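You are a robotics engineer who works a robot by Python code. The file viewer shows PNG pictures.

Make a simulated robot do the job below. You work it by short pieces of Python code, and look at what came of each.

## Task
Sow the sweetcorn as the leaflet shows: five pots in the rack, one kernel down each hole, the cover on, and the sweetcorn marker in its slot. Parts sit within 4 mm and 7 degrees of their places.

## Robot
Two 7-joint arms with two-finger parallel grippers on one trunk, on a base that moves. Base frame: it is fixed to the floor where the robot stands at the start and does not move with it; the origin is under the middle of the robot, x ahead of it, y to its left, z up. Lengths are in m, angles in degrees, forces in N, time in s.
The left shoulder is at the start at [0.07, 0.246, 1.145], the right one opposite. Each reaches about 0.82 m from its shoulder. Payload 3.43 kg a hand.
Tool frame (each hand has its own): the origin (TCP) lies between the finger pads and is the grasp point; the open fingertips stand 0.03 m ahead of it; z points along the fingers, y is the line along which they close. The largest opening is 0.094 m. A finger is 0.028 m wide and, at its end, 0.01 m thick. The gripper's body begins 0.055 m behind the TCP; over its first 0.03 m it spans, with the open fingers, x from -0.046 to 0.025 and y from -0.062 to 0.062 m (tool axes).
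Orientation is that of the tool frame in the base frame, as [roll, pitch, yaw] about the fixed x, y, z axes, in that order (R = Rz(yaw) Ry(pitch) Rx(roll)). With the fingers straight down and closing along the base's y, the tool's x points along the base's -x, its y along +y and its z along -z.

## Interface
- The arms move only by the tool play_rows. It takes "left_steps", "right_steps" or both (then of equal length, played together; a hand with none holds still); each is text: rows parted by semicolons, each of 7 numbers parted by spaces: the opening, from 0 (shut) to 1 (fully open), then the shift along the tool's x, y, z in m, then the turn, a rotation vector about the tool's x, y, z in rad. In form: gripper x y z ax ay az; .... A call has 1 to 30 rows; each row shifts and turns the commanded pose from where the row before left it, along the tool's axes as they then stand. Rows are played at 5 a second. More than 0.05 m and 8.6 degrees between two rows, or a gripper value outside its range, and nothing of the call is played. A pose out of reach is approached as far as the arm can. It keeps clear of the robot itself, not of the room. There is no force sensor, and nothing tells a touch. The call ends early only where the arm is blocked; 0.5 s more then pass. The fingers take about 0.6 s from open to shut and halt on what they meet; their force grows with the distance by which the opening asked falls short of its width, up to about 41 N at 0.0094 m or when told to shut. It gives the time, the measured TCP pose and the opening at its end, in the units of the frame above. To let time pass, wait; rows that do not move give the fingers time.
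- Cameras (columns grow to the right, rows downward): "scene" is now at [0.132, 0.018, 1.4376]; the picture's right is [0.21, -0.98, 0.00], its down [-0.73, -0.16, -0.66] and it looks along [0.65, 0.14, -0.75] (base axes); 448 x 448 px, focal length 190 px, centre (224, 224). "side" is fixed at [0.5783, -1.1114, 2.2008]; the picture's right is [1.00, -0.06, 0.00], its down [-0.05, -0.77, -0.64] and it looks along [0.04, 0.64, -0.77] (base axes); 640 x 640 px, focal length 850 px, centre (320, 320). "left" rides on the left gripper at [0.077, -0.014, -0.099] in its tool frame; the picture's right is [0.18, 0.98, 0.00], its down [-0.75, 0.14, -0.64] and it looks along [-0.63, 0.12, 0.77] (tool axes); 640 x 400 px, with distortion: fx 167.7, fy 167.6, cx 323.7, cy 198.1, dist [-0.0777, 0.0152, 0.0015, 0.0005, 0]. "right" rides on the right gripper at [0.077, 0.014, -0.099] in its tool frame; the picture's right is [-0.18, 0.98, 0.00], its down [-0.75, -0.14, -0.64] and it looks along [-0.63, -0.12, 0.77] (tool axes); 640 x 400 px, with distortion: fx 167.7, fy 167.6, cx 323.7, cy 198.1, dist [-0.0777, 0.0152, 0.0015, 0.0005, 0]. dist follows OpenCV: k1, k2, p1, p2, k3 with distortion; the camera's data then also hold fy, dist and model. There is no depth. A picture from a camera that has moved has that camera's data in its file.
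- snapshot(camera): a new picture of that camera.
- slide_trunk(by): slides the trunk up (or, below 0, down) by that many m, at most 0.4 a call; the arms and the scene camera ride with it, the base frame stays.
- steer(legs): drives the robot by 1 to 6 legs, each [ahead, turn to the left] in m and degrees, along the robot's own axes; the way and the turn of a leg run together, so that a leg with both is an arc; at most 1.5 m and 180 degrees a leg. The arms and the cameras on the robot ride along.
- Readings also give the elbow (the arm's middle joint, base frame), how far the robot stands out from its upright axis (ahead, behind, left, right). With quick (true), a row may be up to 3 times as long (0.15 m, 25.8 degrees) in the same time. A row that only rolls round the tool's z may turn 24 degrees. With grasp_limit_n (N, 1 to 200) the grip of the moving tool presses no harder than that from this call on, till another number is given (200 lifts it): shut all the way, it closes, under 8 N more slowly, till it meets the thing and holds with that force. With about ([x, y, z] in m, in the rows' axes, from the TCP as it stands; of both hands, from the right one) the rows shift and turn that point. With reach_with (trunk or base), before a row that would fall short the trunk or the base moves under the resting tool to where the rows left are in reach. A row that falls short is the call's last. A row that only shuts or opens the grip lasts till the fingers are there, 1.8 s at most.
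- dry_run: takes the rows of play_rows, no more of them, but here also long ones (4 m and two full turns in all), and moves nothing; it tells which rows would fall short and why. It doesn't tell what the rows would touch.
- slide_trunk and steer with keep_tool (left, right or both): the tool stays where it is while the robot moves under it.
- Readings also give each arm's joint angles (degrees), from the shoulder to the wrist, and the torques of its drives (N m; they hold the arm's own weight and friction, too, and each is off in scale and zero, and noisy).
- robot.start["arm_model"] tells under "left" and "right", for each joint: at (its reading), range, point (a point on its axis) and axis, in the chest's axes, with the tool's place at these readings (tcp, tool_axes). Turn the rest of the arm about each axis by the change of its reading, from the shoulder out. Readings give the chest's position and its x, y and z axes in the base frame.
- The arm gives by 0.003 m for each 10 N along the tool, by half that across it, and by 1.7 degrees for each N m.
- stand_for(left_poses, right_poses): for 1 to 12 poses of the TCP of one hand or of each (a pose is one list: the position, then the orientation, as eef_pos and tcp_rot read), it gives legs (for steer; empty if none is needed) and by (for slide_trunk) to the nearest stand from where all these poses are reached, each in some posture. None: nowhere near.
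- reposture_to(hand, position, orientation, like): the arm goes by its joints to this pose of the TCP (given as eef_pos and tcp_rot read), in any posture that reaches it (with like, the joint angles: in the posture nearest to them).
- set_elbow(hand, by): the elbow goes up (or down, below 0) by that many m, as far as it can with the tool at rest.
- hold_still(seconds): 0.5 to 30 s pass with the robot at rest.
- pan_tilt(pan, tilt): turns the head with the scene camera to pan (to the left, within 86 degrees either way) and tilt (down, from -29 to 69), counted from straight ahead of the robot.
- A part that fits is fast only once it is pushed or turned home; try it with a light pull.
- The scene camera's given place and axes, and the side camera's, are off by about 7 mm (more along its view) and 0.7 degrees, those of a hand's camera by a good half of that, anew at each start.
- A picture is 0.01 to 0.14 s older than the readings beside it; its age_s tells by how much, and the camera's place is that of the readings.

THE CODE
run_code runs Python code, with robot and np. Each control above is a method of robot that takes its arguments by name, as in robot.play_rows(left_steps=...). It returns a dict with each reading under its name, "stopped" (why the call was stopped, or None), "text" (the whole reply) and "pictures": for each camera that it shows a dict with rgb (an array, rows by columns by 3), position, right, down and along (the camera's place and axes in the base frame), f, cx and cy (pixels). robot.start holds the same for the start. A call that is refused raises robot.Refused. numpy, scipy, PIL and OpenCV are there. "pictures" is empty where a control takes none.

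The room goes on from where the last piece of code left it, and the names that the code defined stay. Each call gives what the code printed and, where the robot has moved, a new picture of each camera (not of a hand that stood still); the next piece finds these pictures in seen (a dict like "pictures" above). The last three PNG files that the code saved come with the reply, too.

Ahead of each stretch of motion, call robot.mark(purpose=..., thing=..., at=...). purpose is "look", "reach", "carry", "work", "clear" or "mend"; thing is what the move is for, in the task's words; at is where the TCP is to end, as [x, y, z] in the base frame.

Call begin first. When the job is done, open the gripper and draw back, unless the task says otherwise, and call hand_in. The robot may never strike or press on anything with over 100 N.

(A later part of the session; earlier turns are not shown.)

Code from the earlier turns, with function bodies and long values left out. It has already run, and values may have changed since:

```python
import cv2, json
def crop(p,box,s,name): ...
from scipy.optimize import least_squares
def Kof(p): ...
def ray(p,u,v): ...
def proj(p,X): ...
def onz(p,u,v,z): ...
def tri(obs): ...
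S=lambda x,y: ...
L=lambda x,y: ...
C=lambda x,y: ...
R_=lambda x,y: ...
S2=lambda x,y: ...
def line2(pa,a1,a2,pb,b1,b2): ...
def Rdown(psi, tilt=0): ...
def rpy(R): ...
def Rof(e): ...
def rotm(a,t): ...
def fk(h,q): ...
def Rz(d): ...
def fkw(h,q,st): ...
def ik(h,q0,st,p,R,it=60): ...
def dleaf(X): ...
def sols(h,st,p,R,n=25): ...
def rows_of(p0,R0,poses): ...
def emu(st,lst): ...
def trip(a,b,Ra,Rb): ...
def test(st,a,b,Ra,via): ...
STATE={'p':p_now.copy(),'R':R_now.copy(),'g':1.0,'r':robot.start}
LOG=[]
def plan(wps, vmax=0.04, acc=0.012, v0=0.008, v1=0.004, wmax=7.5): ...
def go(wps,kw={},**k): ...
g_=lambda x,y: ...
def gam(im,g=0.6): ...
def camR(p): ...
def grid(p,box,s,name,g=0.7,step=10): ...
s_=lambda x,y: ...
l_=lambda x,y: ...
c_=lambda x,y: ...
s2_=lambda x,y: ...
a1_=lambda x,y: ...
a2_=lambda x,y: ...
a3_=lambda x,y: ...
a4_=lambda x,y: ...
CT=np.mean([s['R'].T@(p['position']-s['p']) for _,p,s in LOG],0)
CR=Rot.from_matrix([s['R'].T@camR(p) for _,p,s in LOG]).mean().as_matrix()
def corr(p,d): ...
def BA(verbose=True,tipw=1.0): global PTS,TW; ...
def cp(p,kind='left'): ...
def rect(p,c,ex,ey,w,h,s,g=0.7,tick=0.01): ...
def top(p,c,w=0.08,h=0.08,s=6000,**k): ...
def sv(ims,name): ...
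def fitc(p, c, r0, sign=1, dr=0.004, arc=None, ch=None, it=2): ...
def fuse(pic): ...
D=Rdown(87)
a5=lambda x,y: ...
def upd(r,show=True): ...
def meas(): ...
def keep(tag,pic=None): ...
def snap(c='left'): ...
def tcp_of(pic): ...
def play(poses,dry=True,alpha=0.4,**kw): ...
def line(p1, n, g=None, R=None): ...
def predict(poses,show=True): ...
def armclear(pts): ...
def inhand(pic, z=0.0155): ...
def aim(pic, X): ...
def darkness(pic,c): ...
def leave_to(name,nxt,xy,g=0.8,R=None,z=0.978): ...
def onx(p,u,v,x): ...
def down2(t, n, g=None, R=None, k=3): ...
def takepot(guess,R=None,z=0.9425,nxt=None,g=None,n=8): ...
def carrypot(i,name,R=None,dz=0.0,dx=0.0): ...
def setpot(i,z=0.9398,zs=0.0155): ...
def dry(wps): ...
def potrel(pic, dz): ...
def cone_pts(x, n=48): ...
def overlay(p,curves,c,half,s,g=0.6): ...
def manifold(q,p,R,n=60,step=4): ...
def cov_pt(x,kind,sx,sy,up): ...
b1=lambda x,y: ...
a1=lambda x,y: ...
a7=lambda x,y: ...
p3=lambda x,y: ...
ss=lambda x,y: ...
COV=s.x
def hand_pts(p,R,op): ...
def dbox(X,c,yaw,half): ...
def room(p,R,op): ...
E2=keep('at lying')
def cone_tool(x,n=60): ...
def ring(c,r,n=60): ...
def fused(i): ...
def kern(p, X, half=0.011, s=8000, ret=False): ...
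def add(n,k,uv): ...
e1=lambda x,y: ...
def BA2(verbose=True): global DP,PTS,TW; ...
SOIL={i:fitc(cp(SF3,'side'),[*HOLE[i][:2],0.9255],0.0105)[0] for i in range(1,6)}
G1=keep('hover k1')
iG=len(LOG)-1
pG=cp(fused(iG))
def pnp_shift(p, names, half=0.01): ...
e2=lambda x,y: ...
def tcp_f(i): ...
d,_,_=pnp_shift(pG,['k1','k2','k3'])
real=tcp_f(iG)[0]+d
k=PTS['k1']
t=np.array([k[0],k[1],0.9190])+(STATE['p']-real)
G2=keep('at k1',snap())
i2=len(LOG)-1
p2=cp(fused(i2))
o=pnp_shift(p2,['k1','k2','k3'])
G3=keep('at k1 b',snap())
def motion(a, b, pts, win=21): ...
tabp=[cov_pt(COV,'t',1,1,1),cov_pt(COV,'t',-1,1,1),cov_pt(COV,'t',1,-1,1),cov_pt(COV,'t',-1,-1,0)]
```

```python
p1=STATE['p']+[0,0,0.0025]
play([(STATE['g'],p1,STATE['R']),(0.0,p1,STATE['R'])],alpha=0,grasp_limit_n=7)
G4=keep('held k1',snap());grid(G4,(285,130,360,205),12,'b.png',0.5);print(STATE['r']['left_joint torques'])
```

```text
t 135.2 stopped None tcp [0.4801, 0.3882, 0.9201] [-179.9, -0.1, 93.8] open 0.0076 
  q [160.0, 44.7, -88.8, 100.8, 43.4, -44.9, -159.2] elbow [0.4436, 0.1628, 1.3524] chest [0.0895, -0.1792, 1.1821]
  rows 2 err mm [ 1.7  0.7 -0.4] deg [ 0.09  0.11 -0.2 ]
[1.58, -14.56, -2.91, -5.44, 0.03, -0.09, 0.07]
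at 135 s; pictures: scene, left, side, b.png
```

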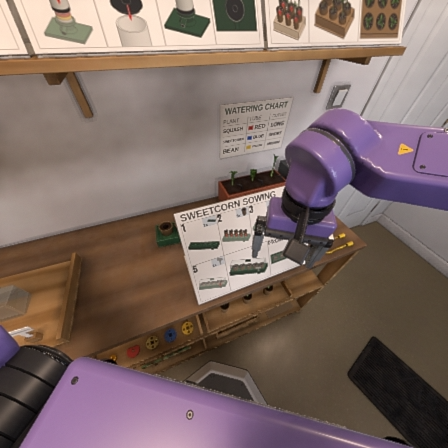

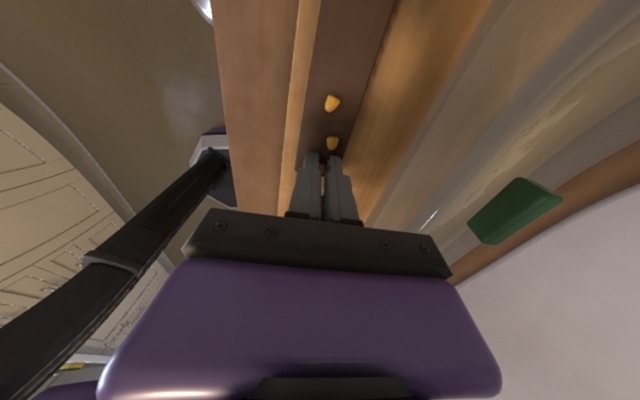

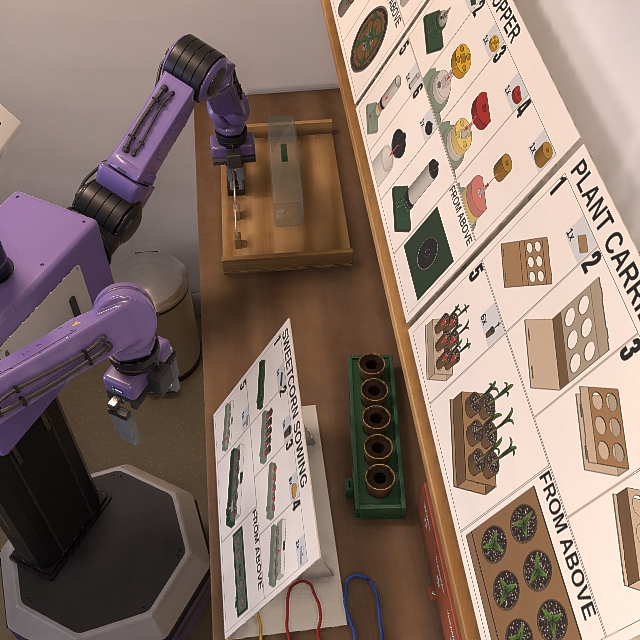

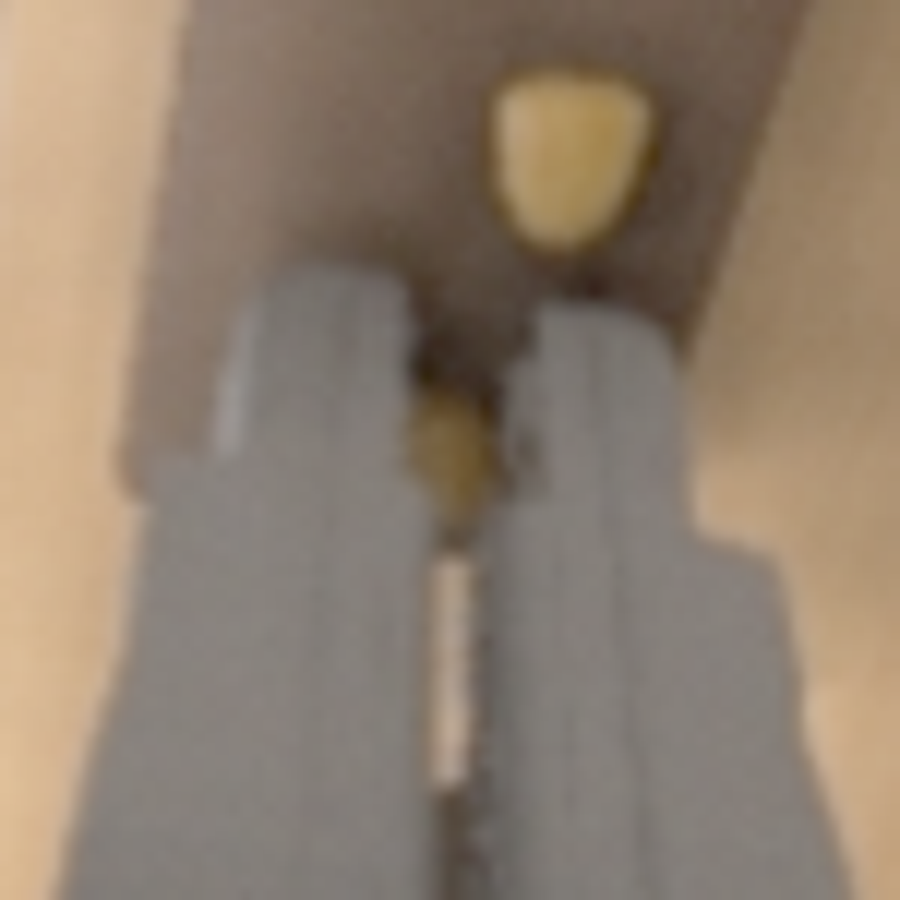

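```python
s5=SOIL[5];p0=STATE['p']
robot.mark(purpose='carry',thing='first kernel to the hole of the far pot',at=[float(s5[0]),float(s5[1]),0.964])
ps=plan([([p0[0]+0.004,p0[1]+0.003,1.035],None,0,0.05),([0.70,0.10,1.03],D,0,0.15),([0.728,-0.19,1.0],D,0)],vmax=0.042,acc=0.007,v0=0.003,v1=0.004)
predict(ps);play(ps,alpha=0.3)
predict(plan([([s5[0],s5[1],0.995],D,0,0.02),([s5[0],s5[1],0.964],D,0)]))
```

```text
predicted q [131. -19. -31.  88.  61. -69. -77.] elbow [ 0.4296 -0.1854  1.3441] least distance of arm axis to leaflet 0.136 res 0.0001
t 140.7 stopped None tcp [0.7277, -0.1904, 0.9979] [-179.8, 0.1, 87.0] open 0.0076 
  q [134.3, -11.4, -21.6, 87.6, 46.3, -63.8, -71.4] elbow [0.4459, -0.1508, 1.364] chest [0.0896, -0.1796, 1.1824]
  rows 25 err mm [-0.3 -0.4 -2.1] deg [-0.09  0.2  -0.  ]
predicted q [108. -20. -18.  41.  49. -83. -35.] elbow [ 0.4612 -0.2152  1.2429] least distance of arm axis to leaflet 0.084 res 0.0
at 141 s; pictures: scene, left, side
```

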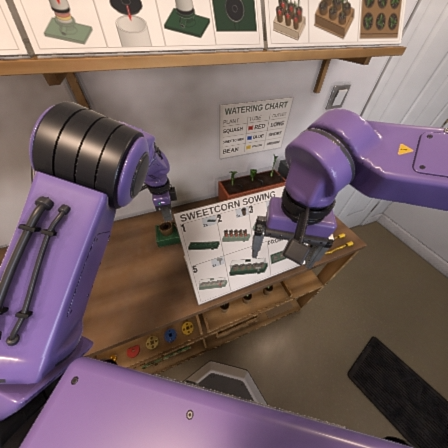

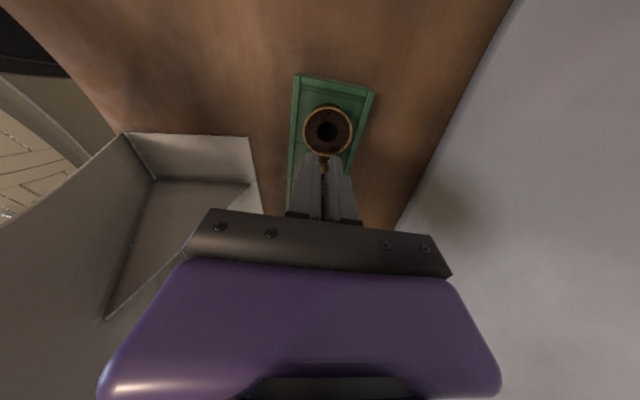

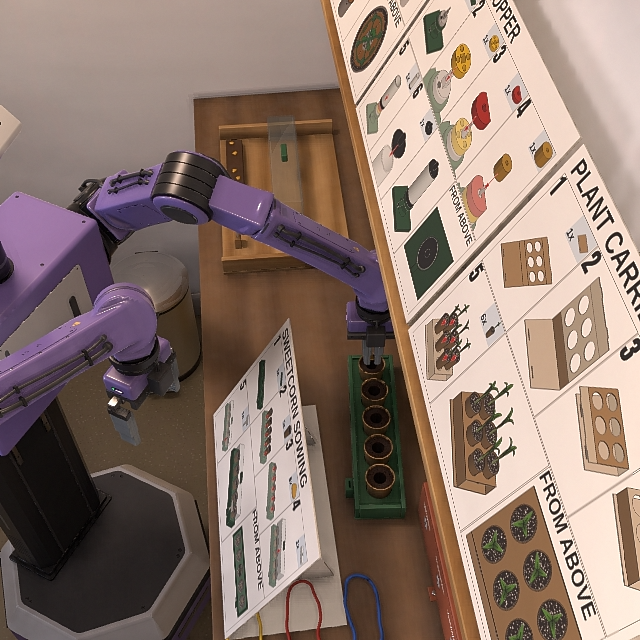

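```python
H1=keep('kernel over rack');print(fitc(cp(fused(len(LOG)-1)),SOIL[1],0.0105))
play(plan([([s5[0],s5[1],1.0],D,0,0.03),([s5[0],s5[1],0.978],D,0)],vmax=0.035,acc=0.006,v0=0.004,v1=0.002),alpha=0.3)
H2=keep('kernel over h5',snap());pH=cp(fused(len(LOG)-1));print(tcp_f(len(LOG)-1)[0])
print(fitc(pH,SOIL[4],0.0105),fitc(pH,SOIL[3],0.0105))
sv([overlay(pH,[ring(SOIL[5],0.0105),ring(SOIL[5]+[0,0,0.005],0.0243),ring(SOIL[4],0.0105),ring(SOIL[4]+[0,0,0.005],0.0243)],(SOIL[5]+SOIL[4])/2,70,7,0.5)],'a.png')
grid(snap('side'),(335,410,425,530),8,'b.png')
```

```text
(array([ 0.7311, -0.1709,  0.9255]), np.float64(0.0106), 0.14, 72)
t 144.0 stopped None tcp [0.7203, -0.4102, 0.9774] [-179.8, 0.1, 87.0] open 0.0076 
  q [111.0, -15.6, -5.6, 41.2, 35.5, -82.8, -30.6] elbow [0.4749, -0.2039, 1.257] chest [0.0914, -0.1797, 1.1835]
  rows 14 err mm [-0.2 -1.  -0.6] deg [-0.09  0.2  -0.  ]
[ 0.7197 -0.4097  0.9781]
numpy/_core/fromnumeric.py:3860: RuntimeWarning: Mean of empty slice.
  return _methods._mean(a, axis=axis, dtype=dtype,
numpy/_core/_methods.py:144: RuntimeWarning: invalid value encountered in scalar divide
  ret = ret.dtype.type(ret / rcount)
(array([ 0.7233, -0.3509,  0.9255]), np.float64(0.0107), 0.15, 72) (array([ 0.7271, -0.2894,  0.9255]), np.float64(0.0105), nan, 0)
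at 144 s; pictures: scene, left, side, a.png, b.png
```

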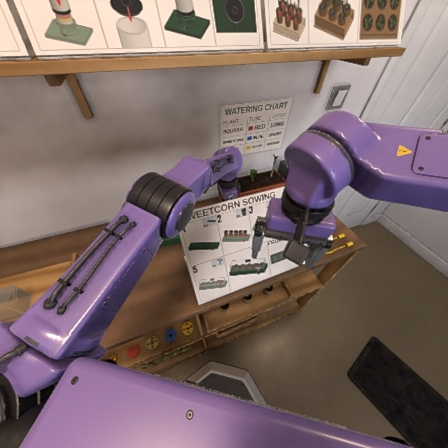

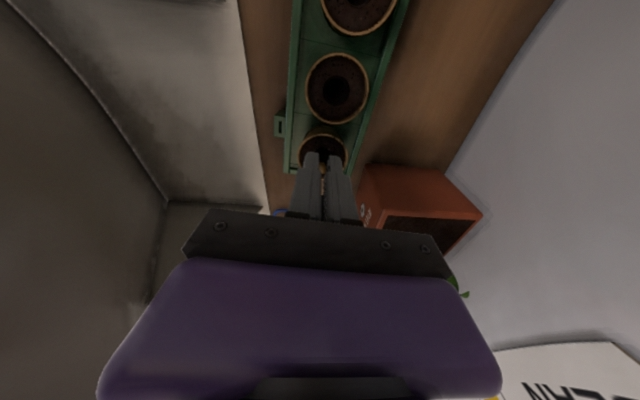

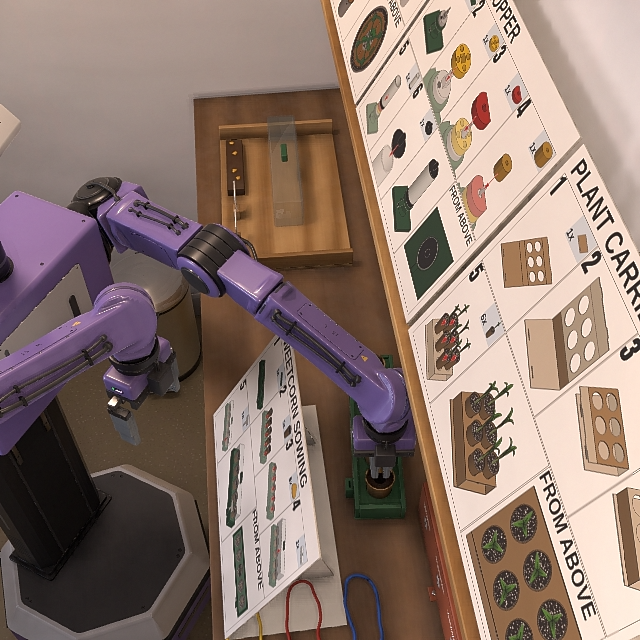

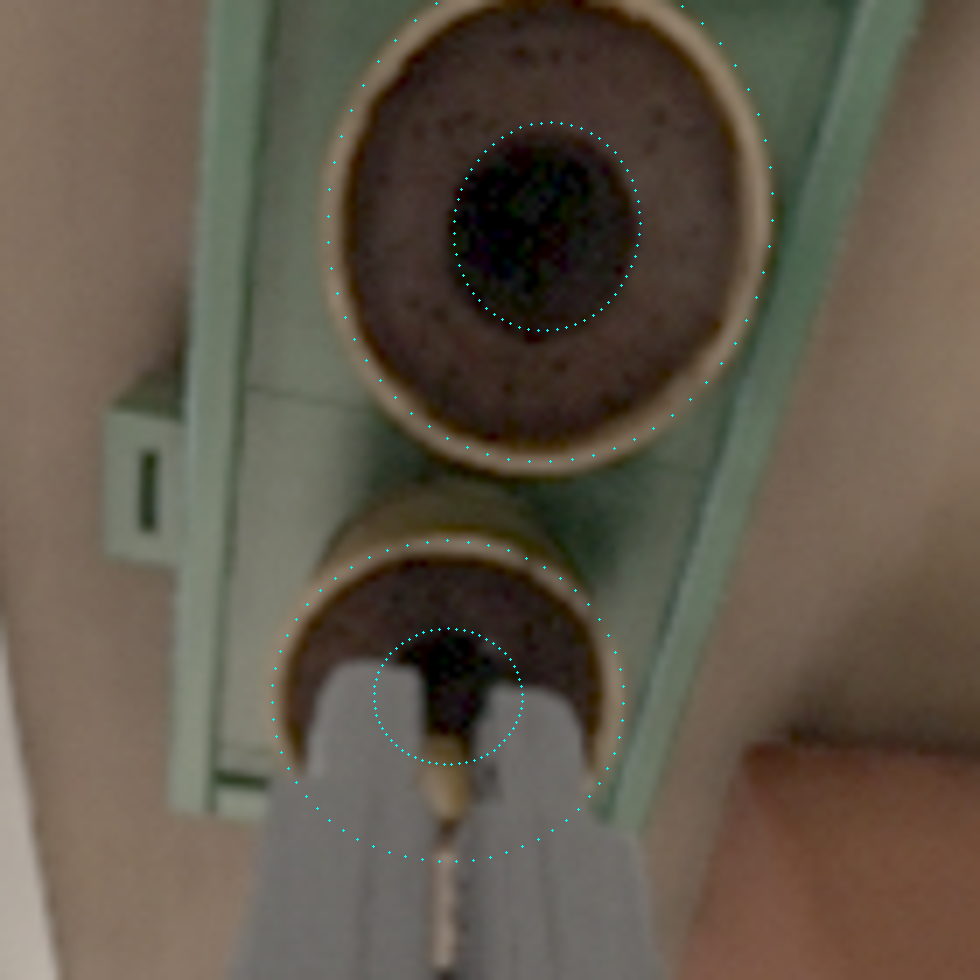

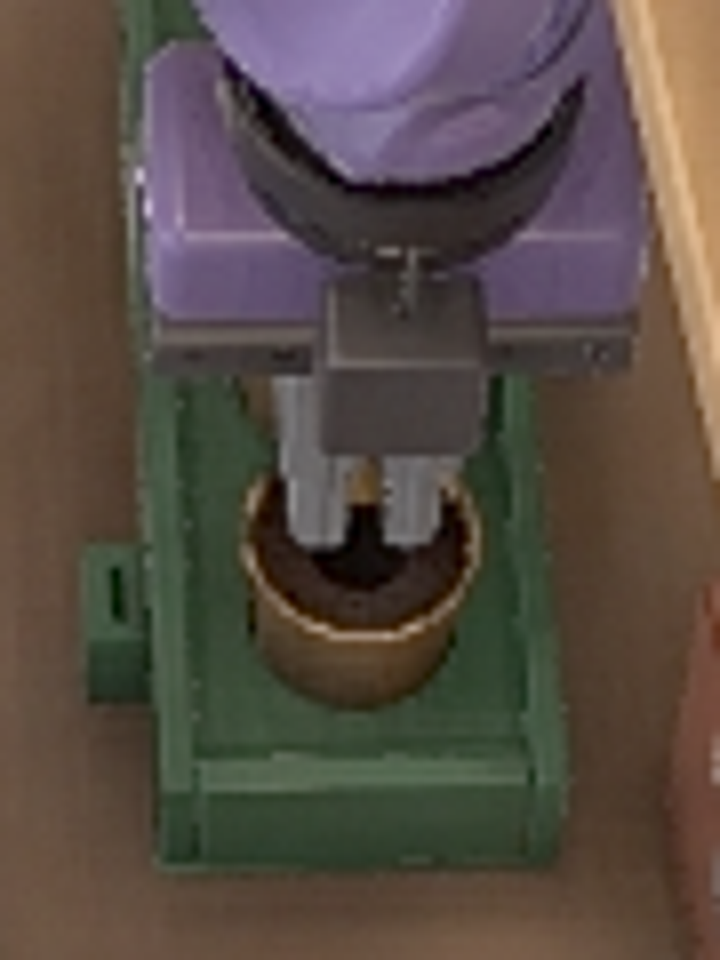

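```python
def rimfit(p,i):
    # inner edge of the rim on the camera's side of the pot
    return fitc(p,SOIL[i]+[0,0,0.005],0.0222,arc=(-5,185),dr=0.003)
f5=rimfit(pH,5);f4=rimfit(pH,4);print(f5,f4,SOIL[5],SOIL[4])
real=tcp_f(len(LOG)-1)[0];hole=SOIL[5]+[-0.0003,-0.0003,0]
t=np.array([hole[0],hole[1],0.965])+(STATE['p']-real);print(t)
play(down2(t,4,R=D,k=2),alpha=0)
H3=keep('kernel at h5',snap())
robot.mark(purpose='work',thing='first kernel (let it down the hole)',at=[float(a) for a in t])
play([(0.12,STATE['p'],STATE['R']),(0.16,STATE['p'],STATE['R']),(0.2,STATE['p'],STATE['R'])],alpha=0)
H4=keep('dropped h5',snap())
sv([grid(H3,(280,110,370,210),7,None,0.45),grid(H4,(280,110,370,210),7,None,0.45)],'a.png')
grid(snap('side'),(335,410,425,530),8,'b.png')
```

```text
(array([ 0.7199, -0.4085,  0.9305]), np.float64(0.0221), 0.04, 72) (array([ 0.7231, -0.3501,  0.9305]), np.float64(0.0221), 0.14, 72) [ 0.7205 -0.4092  0.9255] [ 0.7238 -0.3499  0.9255]
[ 0.7209 -0.4093  0.9648]
t 145.2 stopped None tcp [0.7205, -0.4082, 0.9641] [-179.7, 0.1, 87.0] open 0.0076 
  q [109.3, -15.5, -5.8, 40.7, 34.9, -81.4, -31.1] elbow [0.4728, -0.2023, 1.2487] chest [0.0914, -0.1797, 1.1835]
  rows 4 err mm [-0.4  1.1 -0.7] deg [-0.08  0.3  -0.  ]
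t 146.0 stopped None tcp [0.721, -0.4083, 0.964] [179.9, 0.2, 87.0] open 0.0183 
  q [109.7, -15.7, -5.9, 41.4, 34.7, -80.6, -31.4] elbow [0.4728, -0.2045, 1.2492] chest [0.0917, -0.1796, 1.1835]
  rows 3 err mm [ 0.1  1.  -0.8] deg [-0.2  -0.09  0.  ]
at 146 s; pictures: scene, left, side, a.png, b.png
```

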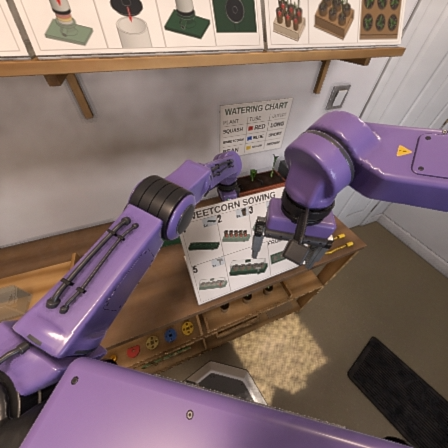

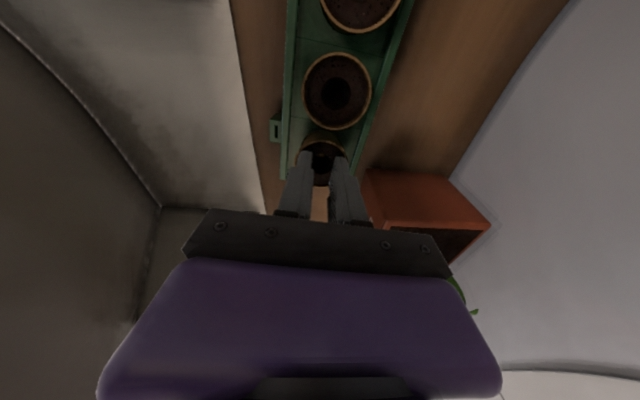

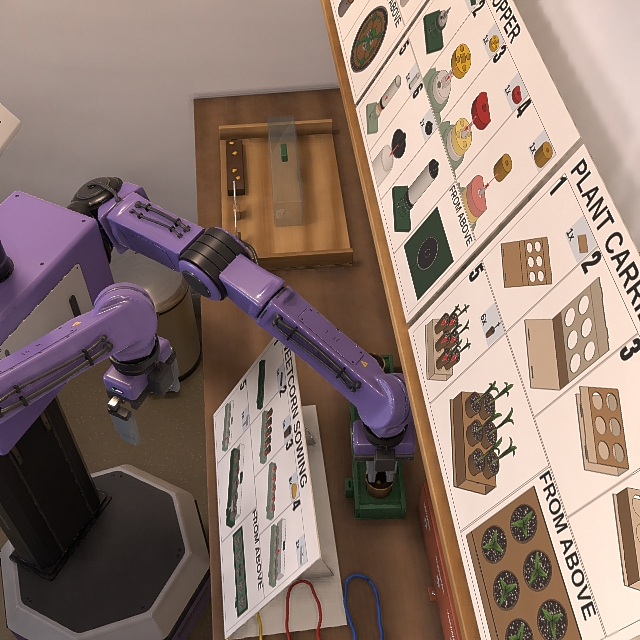

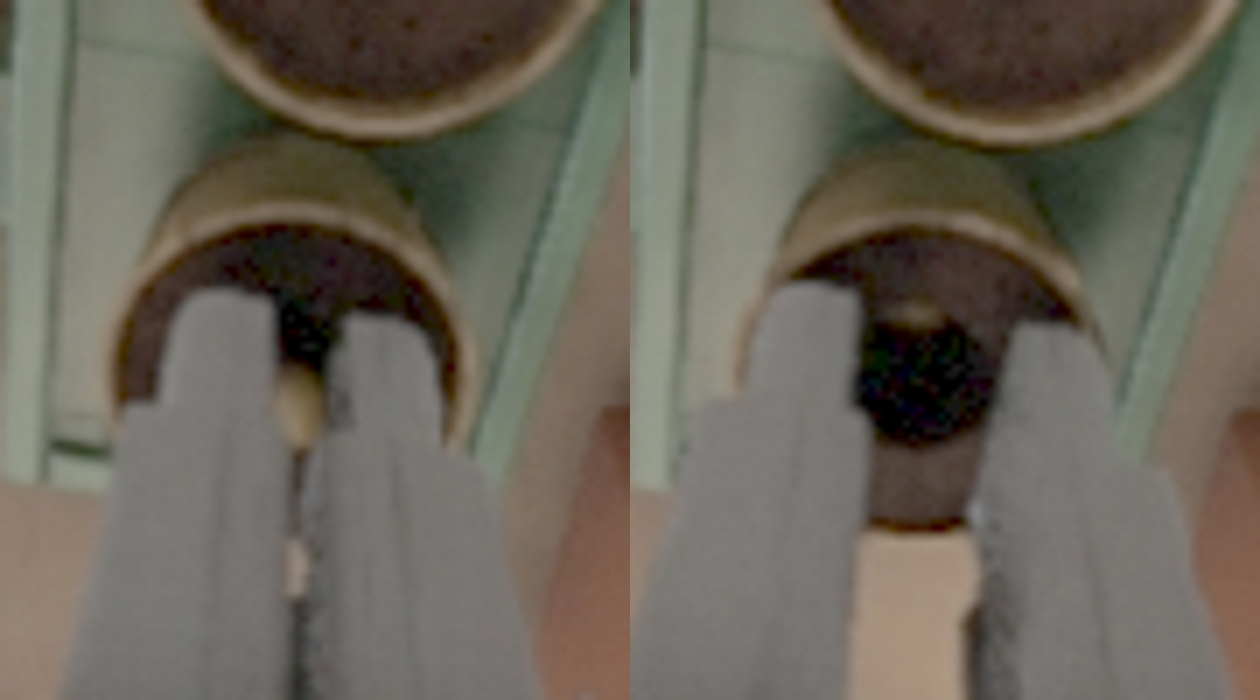

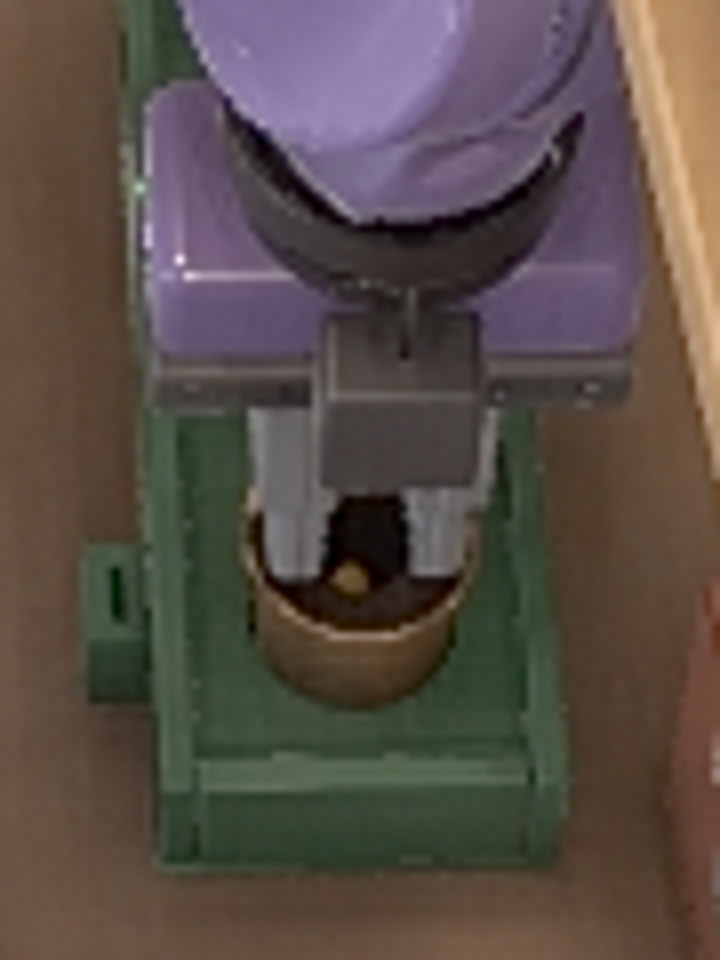

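```python
H5=snap();S5=snap('side')
sv([grid(seen['left'],(290,125,360,200),8,None,0.45),grid(H5,(290,125,360,200),8,None,0.45)],'a.png')
sv([grid(seen['side'],(358,460,402,505),14,None,0.5),grid(S5,(358,460,402,505),14,None,0.5)],'b.png')
```

```text
at 146 s; pictures: a.png, b.png
```

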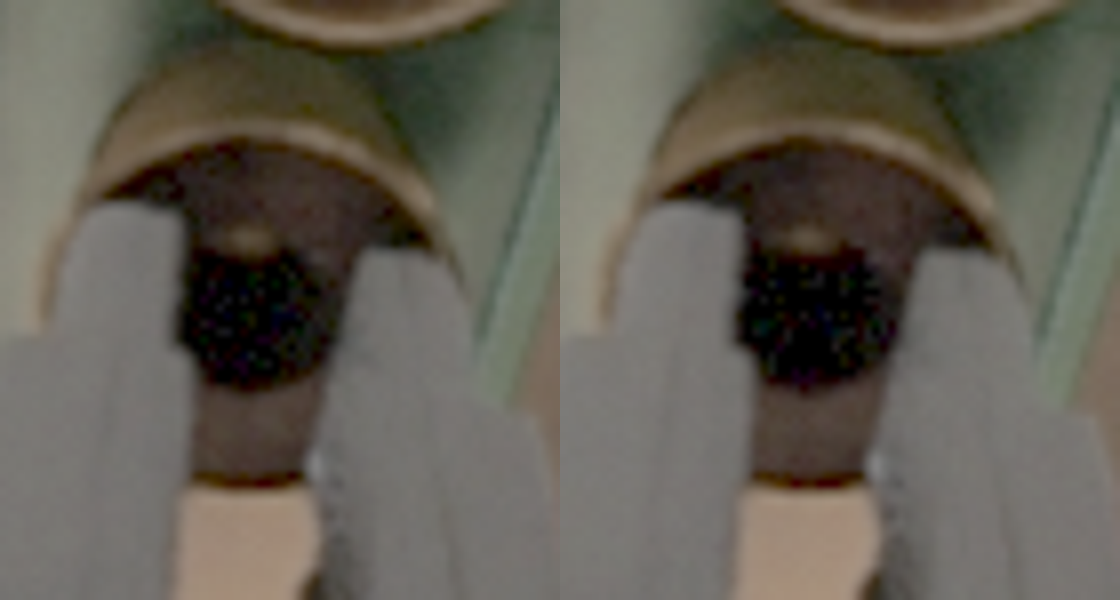

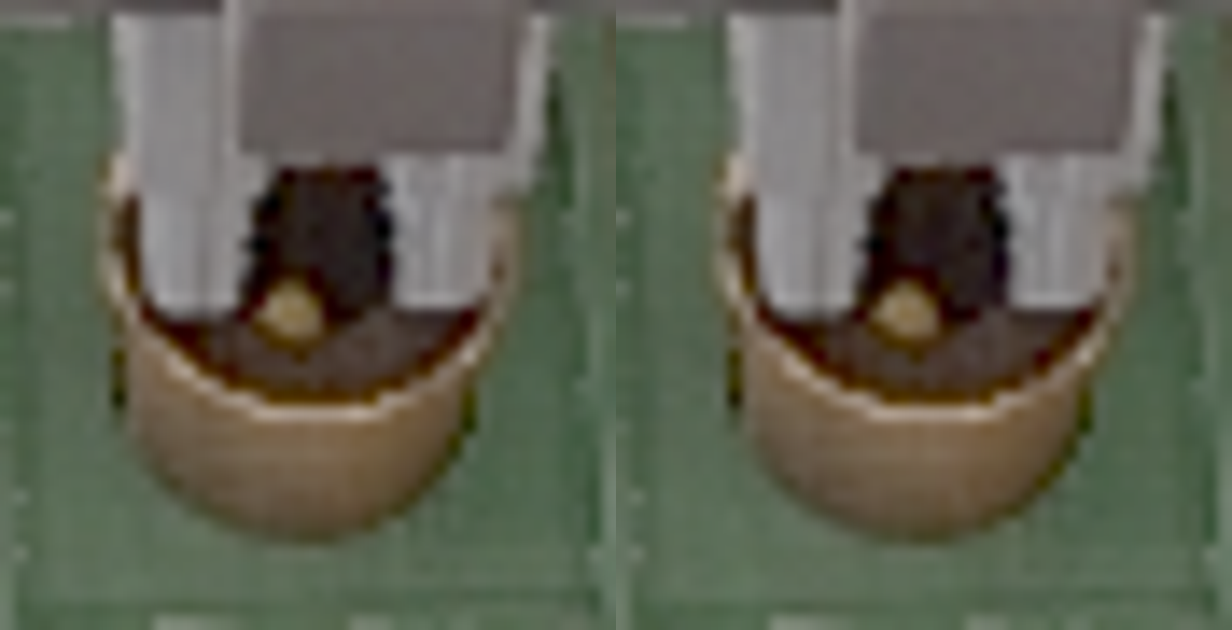

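```python
print(tri([(cp(S5,'side'),358+290/14,460+312/14),(cp(fused(len(LOG)-1)),290+252/8,125+235/8)]))
KPSI={2:100,3:80,4:50,5:90}
def plan30(wps,**k):
    for v,a in [(0.04,0.006),(0.044,0.007),(0.048,0.008),(0.049,0.010),(0.049,0.013)]:
        ps=plan(wps,vmax=v,acc=a,**k)
        if len(ps)<=30:return ps
    raise RuntimeError('too long %d'%len(ps))
def to_kernel(j,name):
    k=PTS['k%d'%j];Rk=Rdown(KPSI[j]);p0=STATE['p']
    robot.mark(purpose='reach',thing=name,at=[float(k[0]),float(k[1]),0.9208])
    ps=plan30([([p0[0],p0[1],1.005],D,0.2,0.025),([0.725,0.0,1.02],D,0.22,0.18),([k[0]+0.004,k[1],1.035],Rk,0.22,0.05),([k[0],k[1],0.947],Rk,0.22)],v0=0.004,v1=0.002)
    predict(ps);play(ps,alpha=0.3)
to_kernel(2,'second kernel')
```

```text
(array([ 0.7199, -0.4073,  0.9074]), [0.0003, 0.0003])
predicted q [ 168.   45.  -93.   95.   34.  -49. -145.] elbow [0.4196 0.1746 1.3651] least distance of arm axis to leaflet 0.096 res 0.0001
t 152.3 stopped None tcp [0.4814, 0.4144, 0.9479] [179.9, -0.1, 100.0] open 0.0201 
  q [157.4, 44.8, -91.5, 95.4, 48.3, -53.1, -152.5] elbow [0.4484, 0.1617, 1.3546] chest [0.0898, -0.1785, 1.1832]
  rows 30 err mm [0.3 1.1 0.9] deg [ 0.12 -0.08 -0.  ]
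at 152 s; pictures: scene, left, side
```

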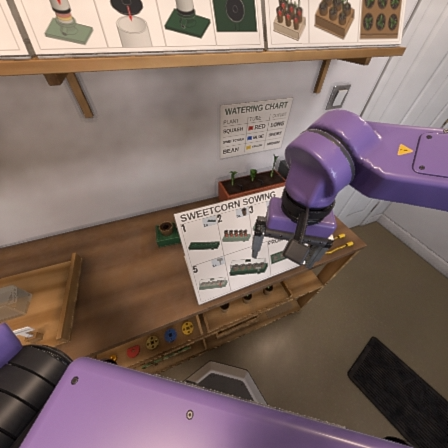

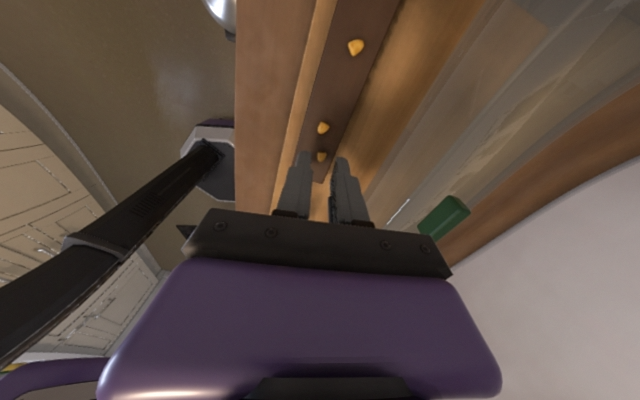

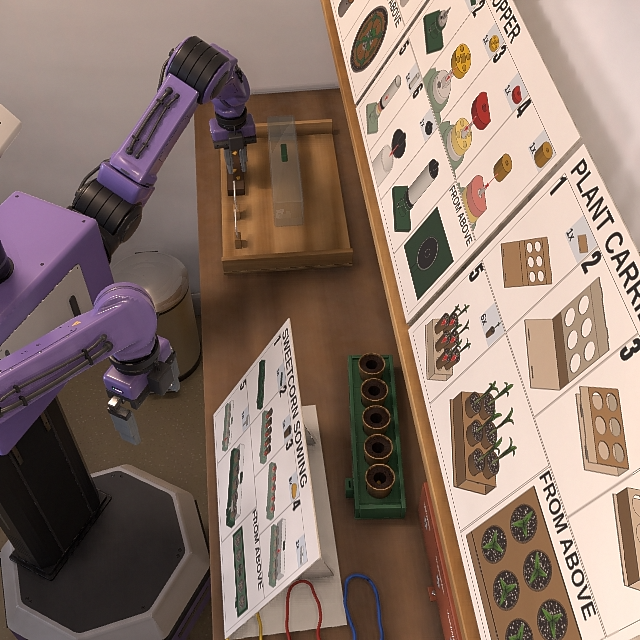

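```python
def take_kernel(j,close=True):
    names=['k%d'%i for i in range(j,6)];k=PTS['k%d'%j];Rk=Rdown(KPSI[j])
    keep('hover k%d'%j);i=len(LOG)-1;p=cp(fused(i));o=pnp_shift(p,names);real=tcp_f(i)[0]+o[0];print(o,real,STATE['p'])
    assert o[1]>=1 and np.abs(o[0]).max()<0.0025
    t=np.array([k[0],k[1],0.9206])+(STATE['p']-real);print('target',t)
    play(down2(t,8,R=Rk,k=3),alpha=0)
    pic=keep('at k%d'%j,snap());i=len(LOG)-1;p2=cp(fused(i));o=pnp_shift(p2,names);real=tcp_f(i)[0]+o[0];print(o,'real',real)
    ims=[top(p,k+[0,0.02,0],0.05,0.075,9000,g=0.7,tick=0.005),cv2.resize(grid(pic,(295,135,350,200),10,None,0.5),(571,675))]
    if close and np.linalg.norm(real[:2]-k[:2])<0.0025 and real[2]<0.9218:
        play([(0.0,STATE['p'],STATE['R'])],alpha=0,grasp_limit_n=7)
        pic=keep('held k%d'%j,snap());ims.append(cv2.resize(grid(pic,(295,135,350,200),10,None,0.5),(571,675)))
    sv(ims,'a.png')
take_kernel(2)
```

```text
(array([ 0.0002,  0.0003, -0.0005]), 3, array([-0.06, -0.17,  0.13,  0.18, -0.05, -0.03])) [0.4815 0.4147 0.9476] [0.4812 0.4136 0.9473]
target [0.4809 0.4123 0.9203]
t 154.3 stopped None tcp [0.4812, 0.4133, 0.9191] [179.9, -0.1, 100.0] open 0.02 
  q [157.2, 48.2, -89.7, 94.8, 47.6, -49.3, -153.9] elbow [0.4496, 0.168, 1.3378] chest [0.0898, -0.1786, 1.1832]
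  rows 8 err mm [ 0.3  1.  -1.2] deg [ 0.12 -0.08 -0.  ]
(array([ 0.0006, -0.    ,  0.001 ]), 2, array([ 0.11,  0.11, -0.07, -0.07])) real [0.4817 0.413  0.9207]
t 155.4 stopped None tcp [0.4813, 0.4135, 0.9192] [179.9, -0.1, 100.0] open 0.0076 
  q [157.2, 48.3, -89.7, 94.6, 47.6, -49.4, -153.8] elbow [0.4491, 0.1711, 1.3397] chest [0.0897, -0.1788, 1.1832]
  rows 1 err mm [ 0.4  1.2 -1.1] deg [ 0.12 -0.08 -0.  ]
at 155 s; pictures: scene, left, side, a.png
```

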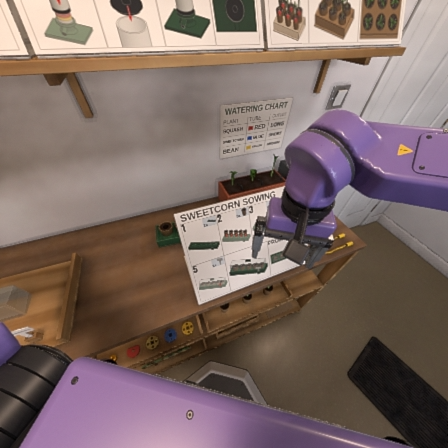

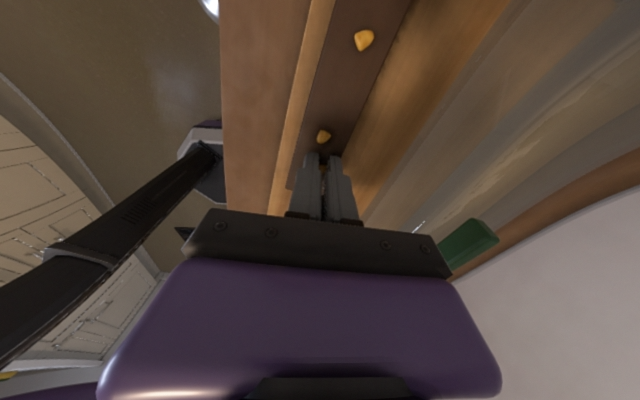

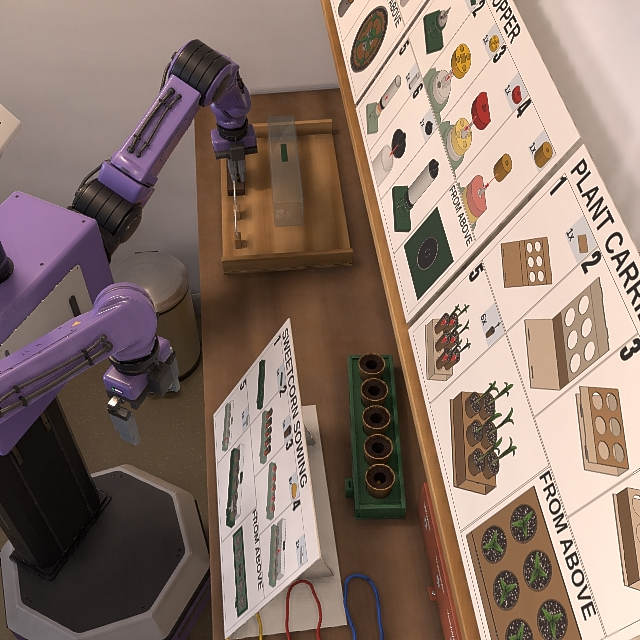

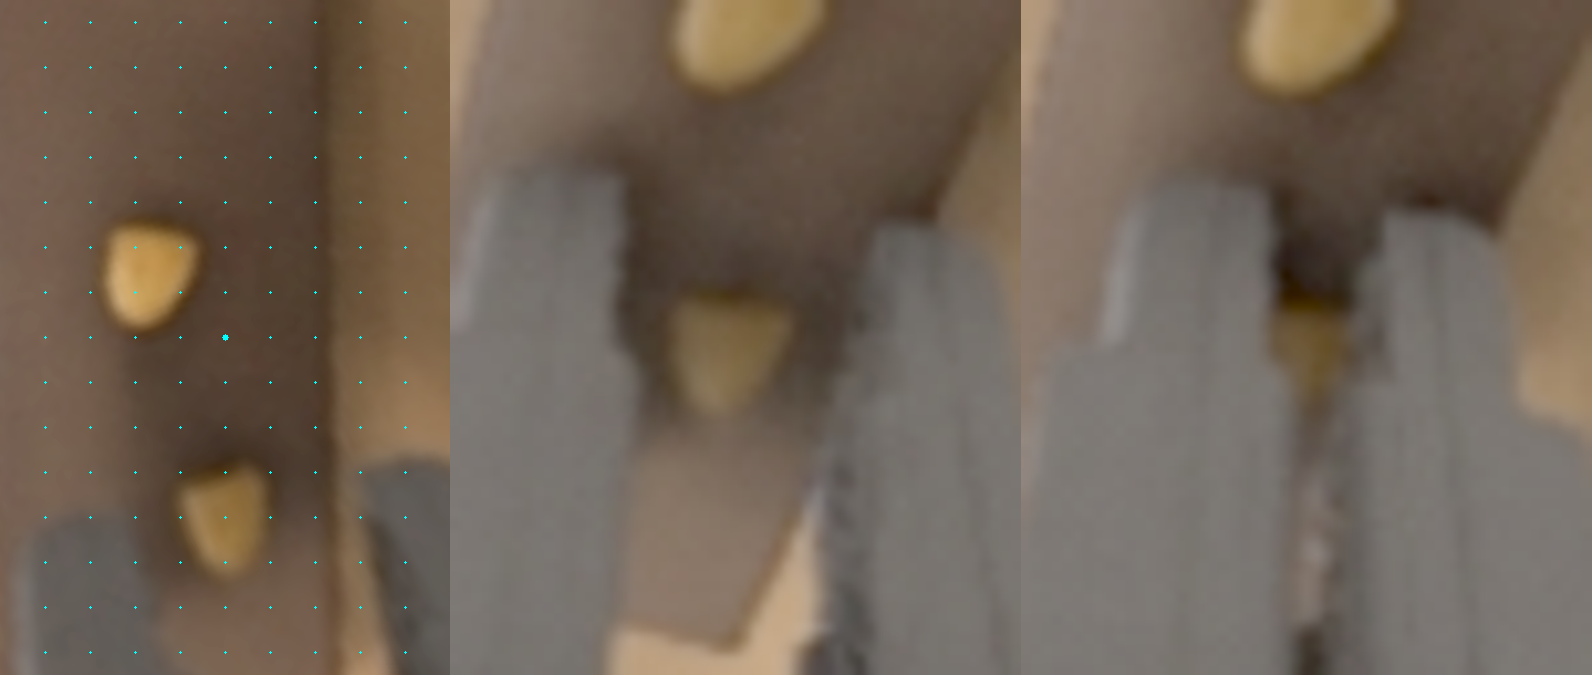

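```python
def sow(i,name):
    s=SOIL[i];p0=STATE['p']
    robot.mark(purpose='carry',thing=name+' to the hole of its pot',at=[float(s[0]),float(s[1]),0.965])
    ps=plan30([([p0[0]+0.004,p0[1]+0.002,1.035],None,0,0.05),([0.725,0.02,1.02],D,0,0.18),([s[0],s[1],1.005],D,0,0.03),([s[0],s[1],0.978],D,0)],v0=0.003,v1=0.002)
    q,mc=predict(ps);assert mc>0.07
    play(ps,alpha=0.3)
    pic=keep('kernel over h%d'%i,snap());n=len(LOG)-1;p=cp(fused(n));f=rimfit(p,i);real=tcp_f(n)[0];print('rim',f,'soil',s,'real',real)
    ims=[overlay(p,[ring(s,0.0105),ring(f[0],0.0222)],s,36,8,0.45)]
    ok=np.linalg.norm(f[0][:2]-s[:2])<0.003 and f[2]<0.3 and STATE['r']['left_opening']>0.005
    if ok:
        hole=f[0]+[0.0002,-0.0006,0];t=np.array([hole[0],hole[1],0.965])+(STATE['p']-real)
        play(down2(t,4,R=D,k=2),alpha=0)
        pic=keep('kernel at h%d'%i,snap());n=len(LOG)-1;p=cp(fused(n));f=rimfit(p,i);e=(f[0]-tcp_f(n)[0])[:2];print('offset mm',e*1000,f[1:])
        ims.append(overlay(p,[ring(f[0],0.0222)],s,36,8,0.45))
        if np.linalg.norm(e)<0.0025:
            robot.mark(purpose='work',thing=name+' (let it down the hole)',at=[float(a) for a in t])
            play([(0.12,STATE['p'],STATE['R']),(0.16,STATE['p'],STATE['R']),(0.2,STATE['p'],STATE['R'])],alpha=0)
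            pic=keep('dropped h%d'%i,snap());ims.append(overlay(cp(fused(len(LOG)-1)),[],s,36,8,0.45))
    sv(ims,'a.png');sv([overlay(cp(snap('side'),'side'),[],s,40,9,0.5)],'b.png')
sow(4,'second kernel')
```

```text
predicted q [119. -21. -20.  60.  52. -75. -48.] elbow [ 0.4453 -0.2088  1.2916] least distance of arm axis to leaflet 0.106 res 0.0002
t 161.8 stopped None tcp [0.7229, -0.349, 0.9782] [-180.0, -0.2, 87.2] open 0.0076 
  q [121.2, -12.2, -4.6, 60.7, 31.4, -71.5, -40.5] elbow [0.4691, -0.18, 1.3071] chest [0.0901, -0.1785, 1.1858]
  rows 29 err mm [-0.9  0.9  0.2] deg [ 0.2  -0.01  0.2 ]
rim (array([ 0.7234, -0.3487,  0.9305]), np.float64(0.0223), 0.12, 72) soil [ 0.7238 -0.3499  0.9255] real [ 0.7233 -0.3493  0.9778]
t 162.9 stopped None tcp [0.7228, -0.3483, 0.9656] [-180.0, -0.2, 87.1] open 0.0076 
  q [119.7, -12.2, -4.7, 60.4, 30.9, -70.2, -41.0] elbow [0.4707, -0.1835, 1.2963] chest [0.0901, -0.1786, 1.1858]
  rows 4 err mm [-1.   1.3  0.3] deg [ 0.2  -0.01  0.1 ]
offset mm [0.1662 0.3208] (np.float64(0.0225), 0.02, 72)
t 163.6 stopped None tcp [0.723, -0.3485, 0.9657] [-180.0, 0.0, 87.0] open 0.0185 
  q [119.7, -12.0, -4.6, 60.4, 30.9, -70.0, -41.2] elbow [0.4693, -0.1844, 1.2999] chest [0.0899, -0.1788, 1.1858]
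  rows 3 err mm [-0.8  1.1  0.4] deg [0. 0. 0.]
at 164 s; pictures: scene, left, side, a.png, b.png
```

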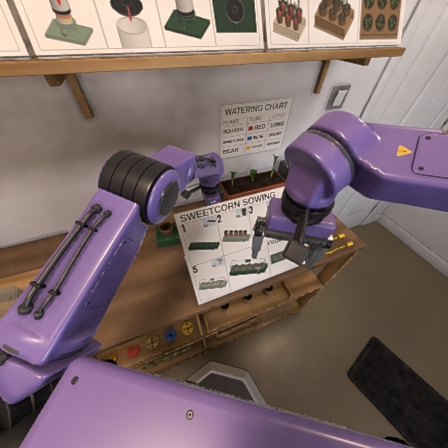

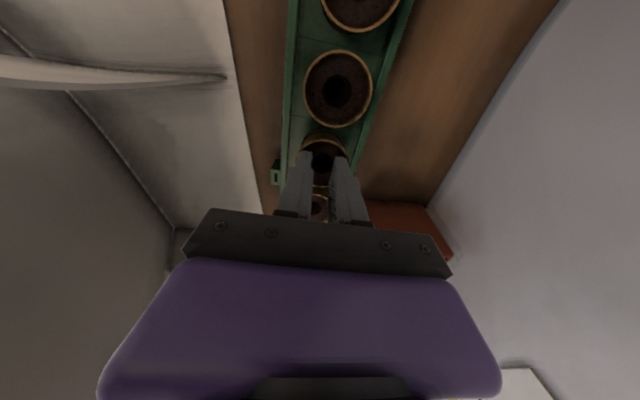

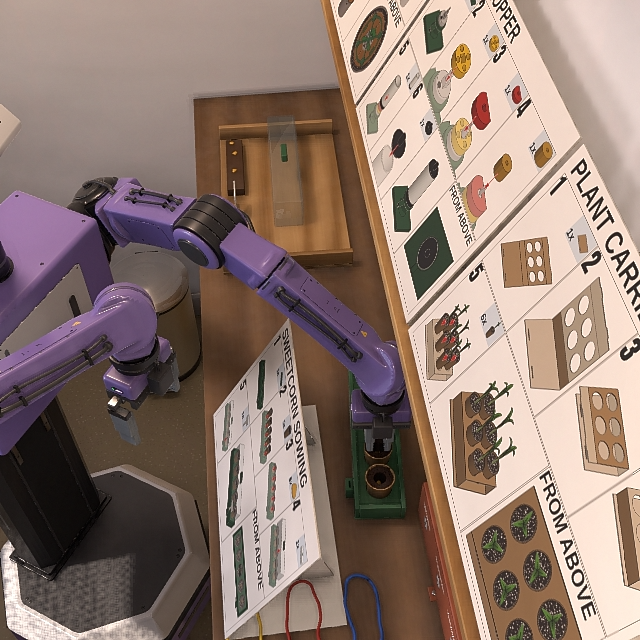

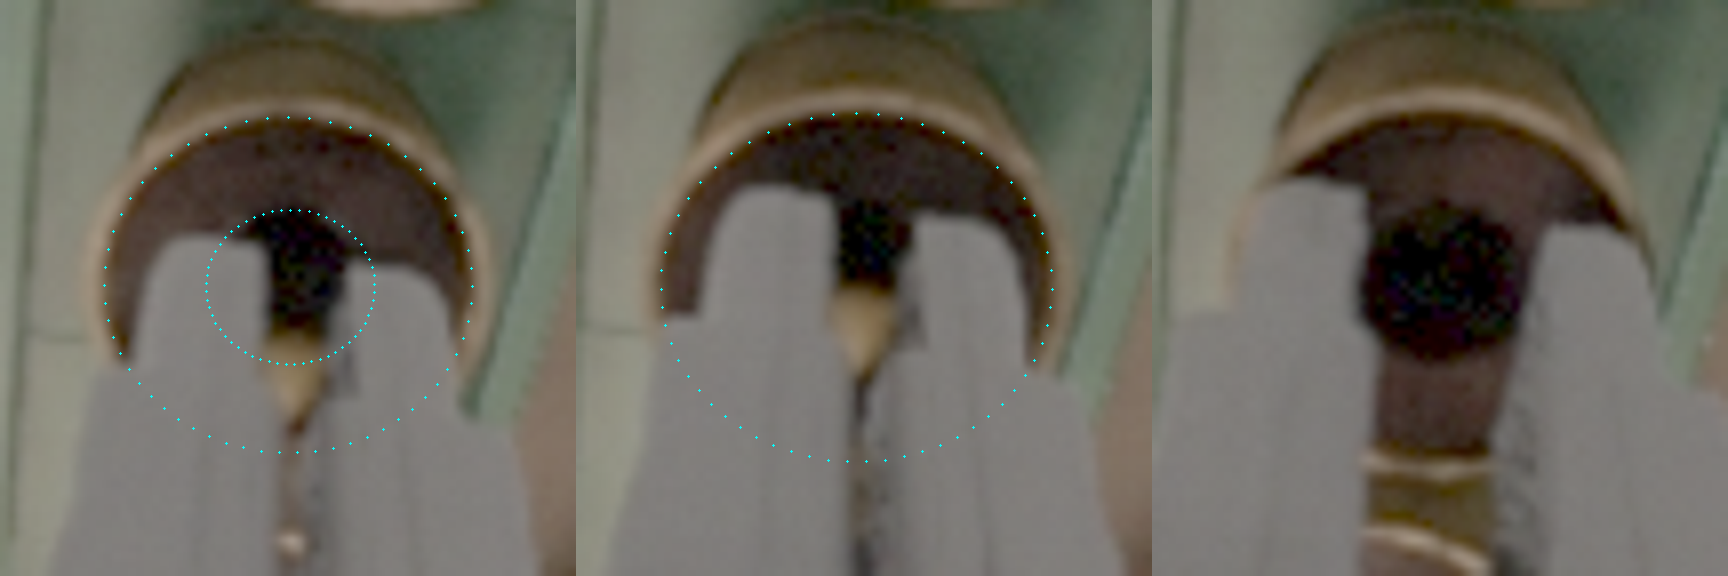

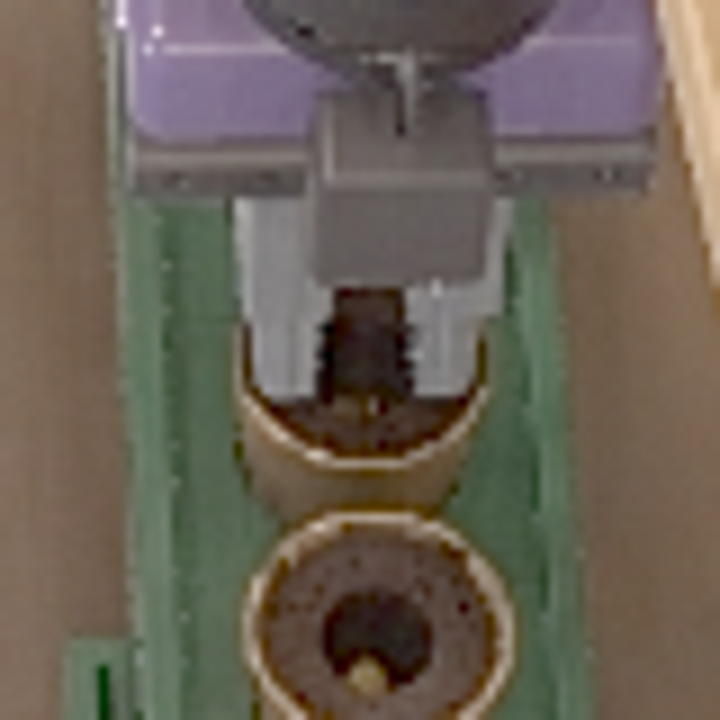

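```python
KPSI[3]=88
to_kernel(3,'third kernel')
pic=snap();pk=cp(pic)
sv([top(pk,PTS['k%d'%j],0.03,0.03,18000,g=0.7,tick=0.005) for j in (3,4,5)],'c.png')
```

```text
predicted q [ 168.   49.  -96.   89.   37.  -53. -159.] elbow [0.4197 0.1884 1.3522] least distance of arm axis to leaflet 0.111 res 0.0002
t 169.9 stopped None tcp [0.4734, 0.4415, 0.9454] [-180.0, 0.2, 87.8] open 0.0207 
  q [159.1, 49.3, -94.7, 88.9, 48.7, -56.6, -164.2] elbow [0.4443, 0.1772, 1.3404] chest [0.0909, -0.1788, 1.1835]
  rows 29 err mm [ 0.8  0.8 -1.6] deg [-0.2   0.01 -0.2 ]
at 170 s; pictures: scene, left, side, c.png
```

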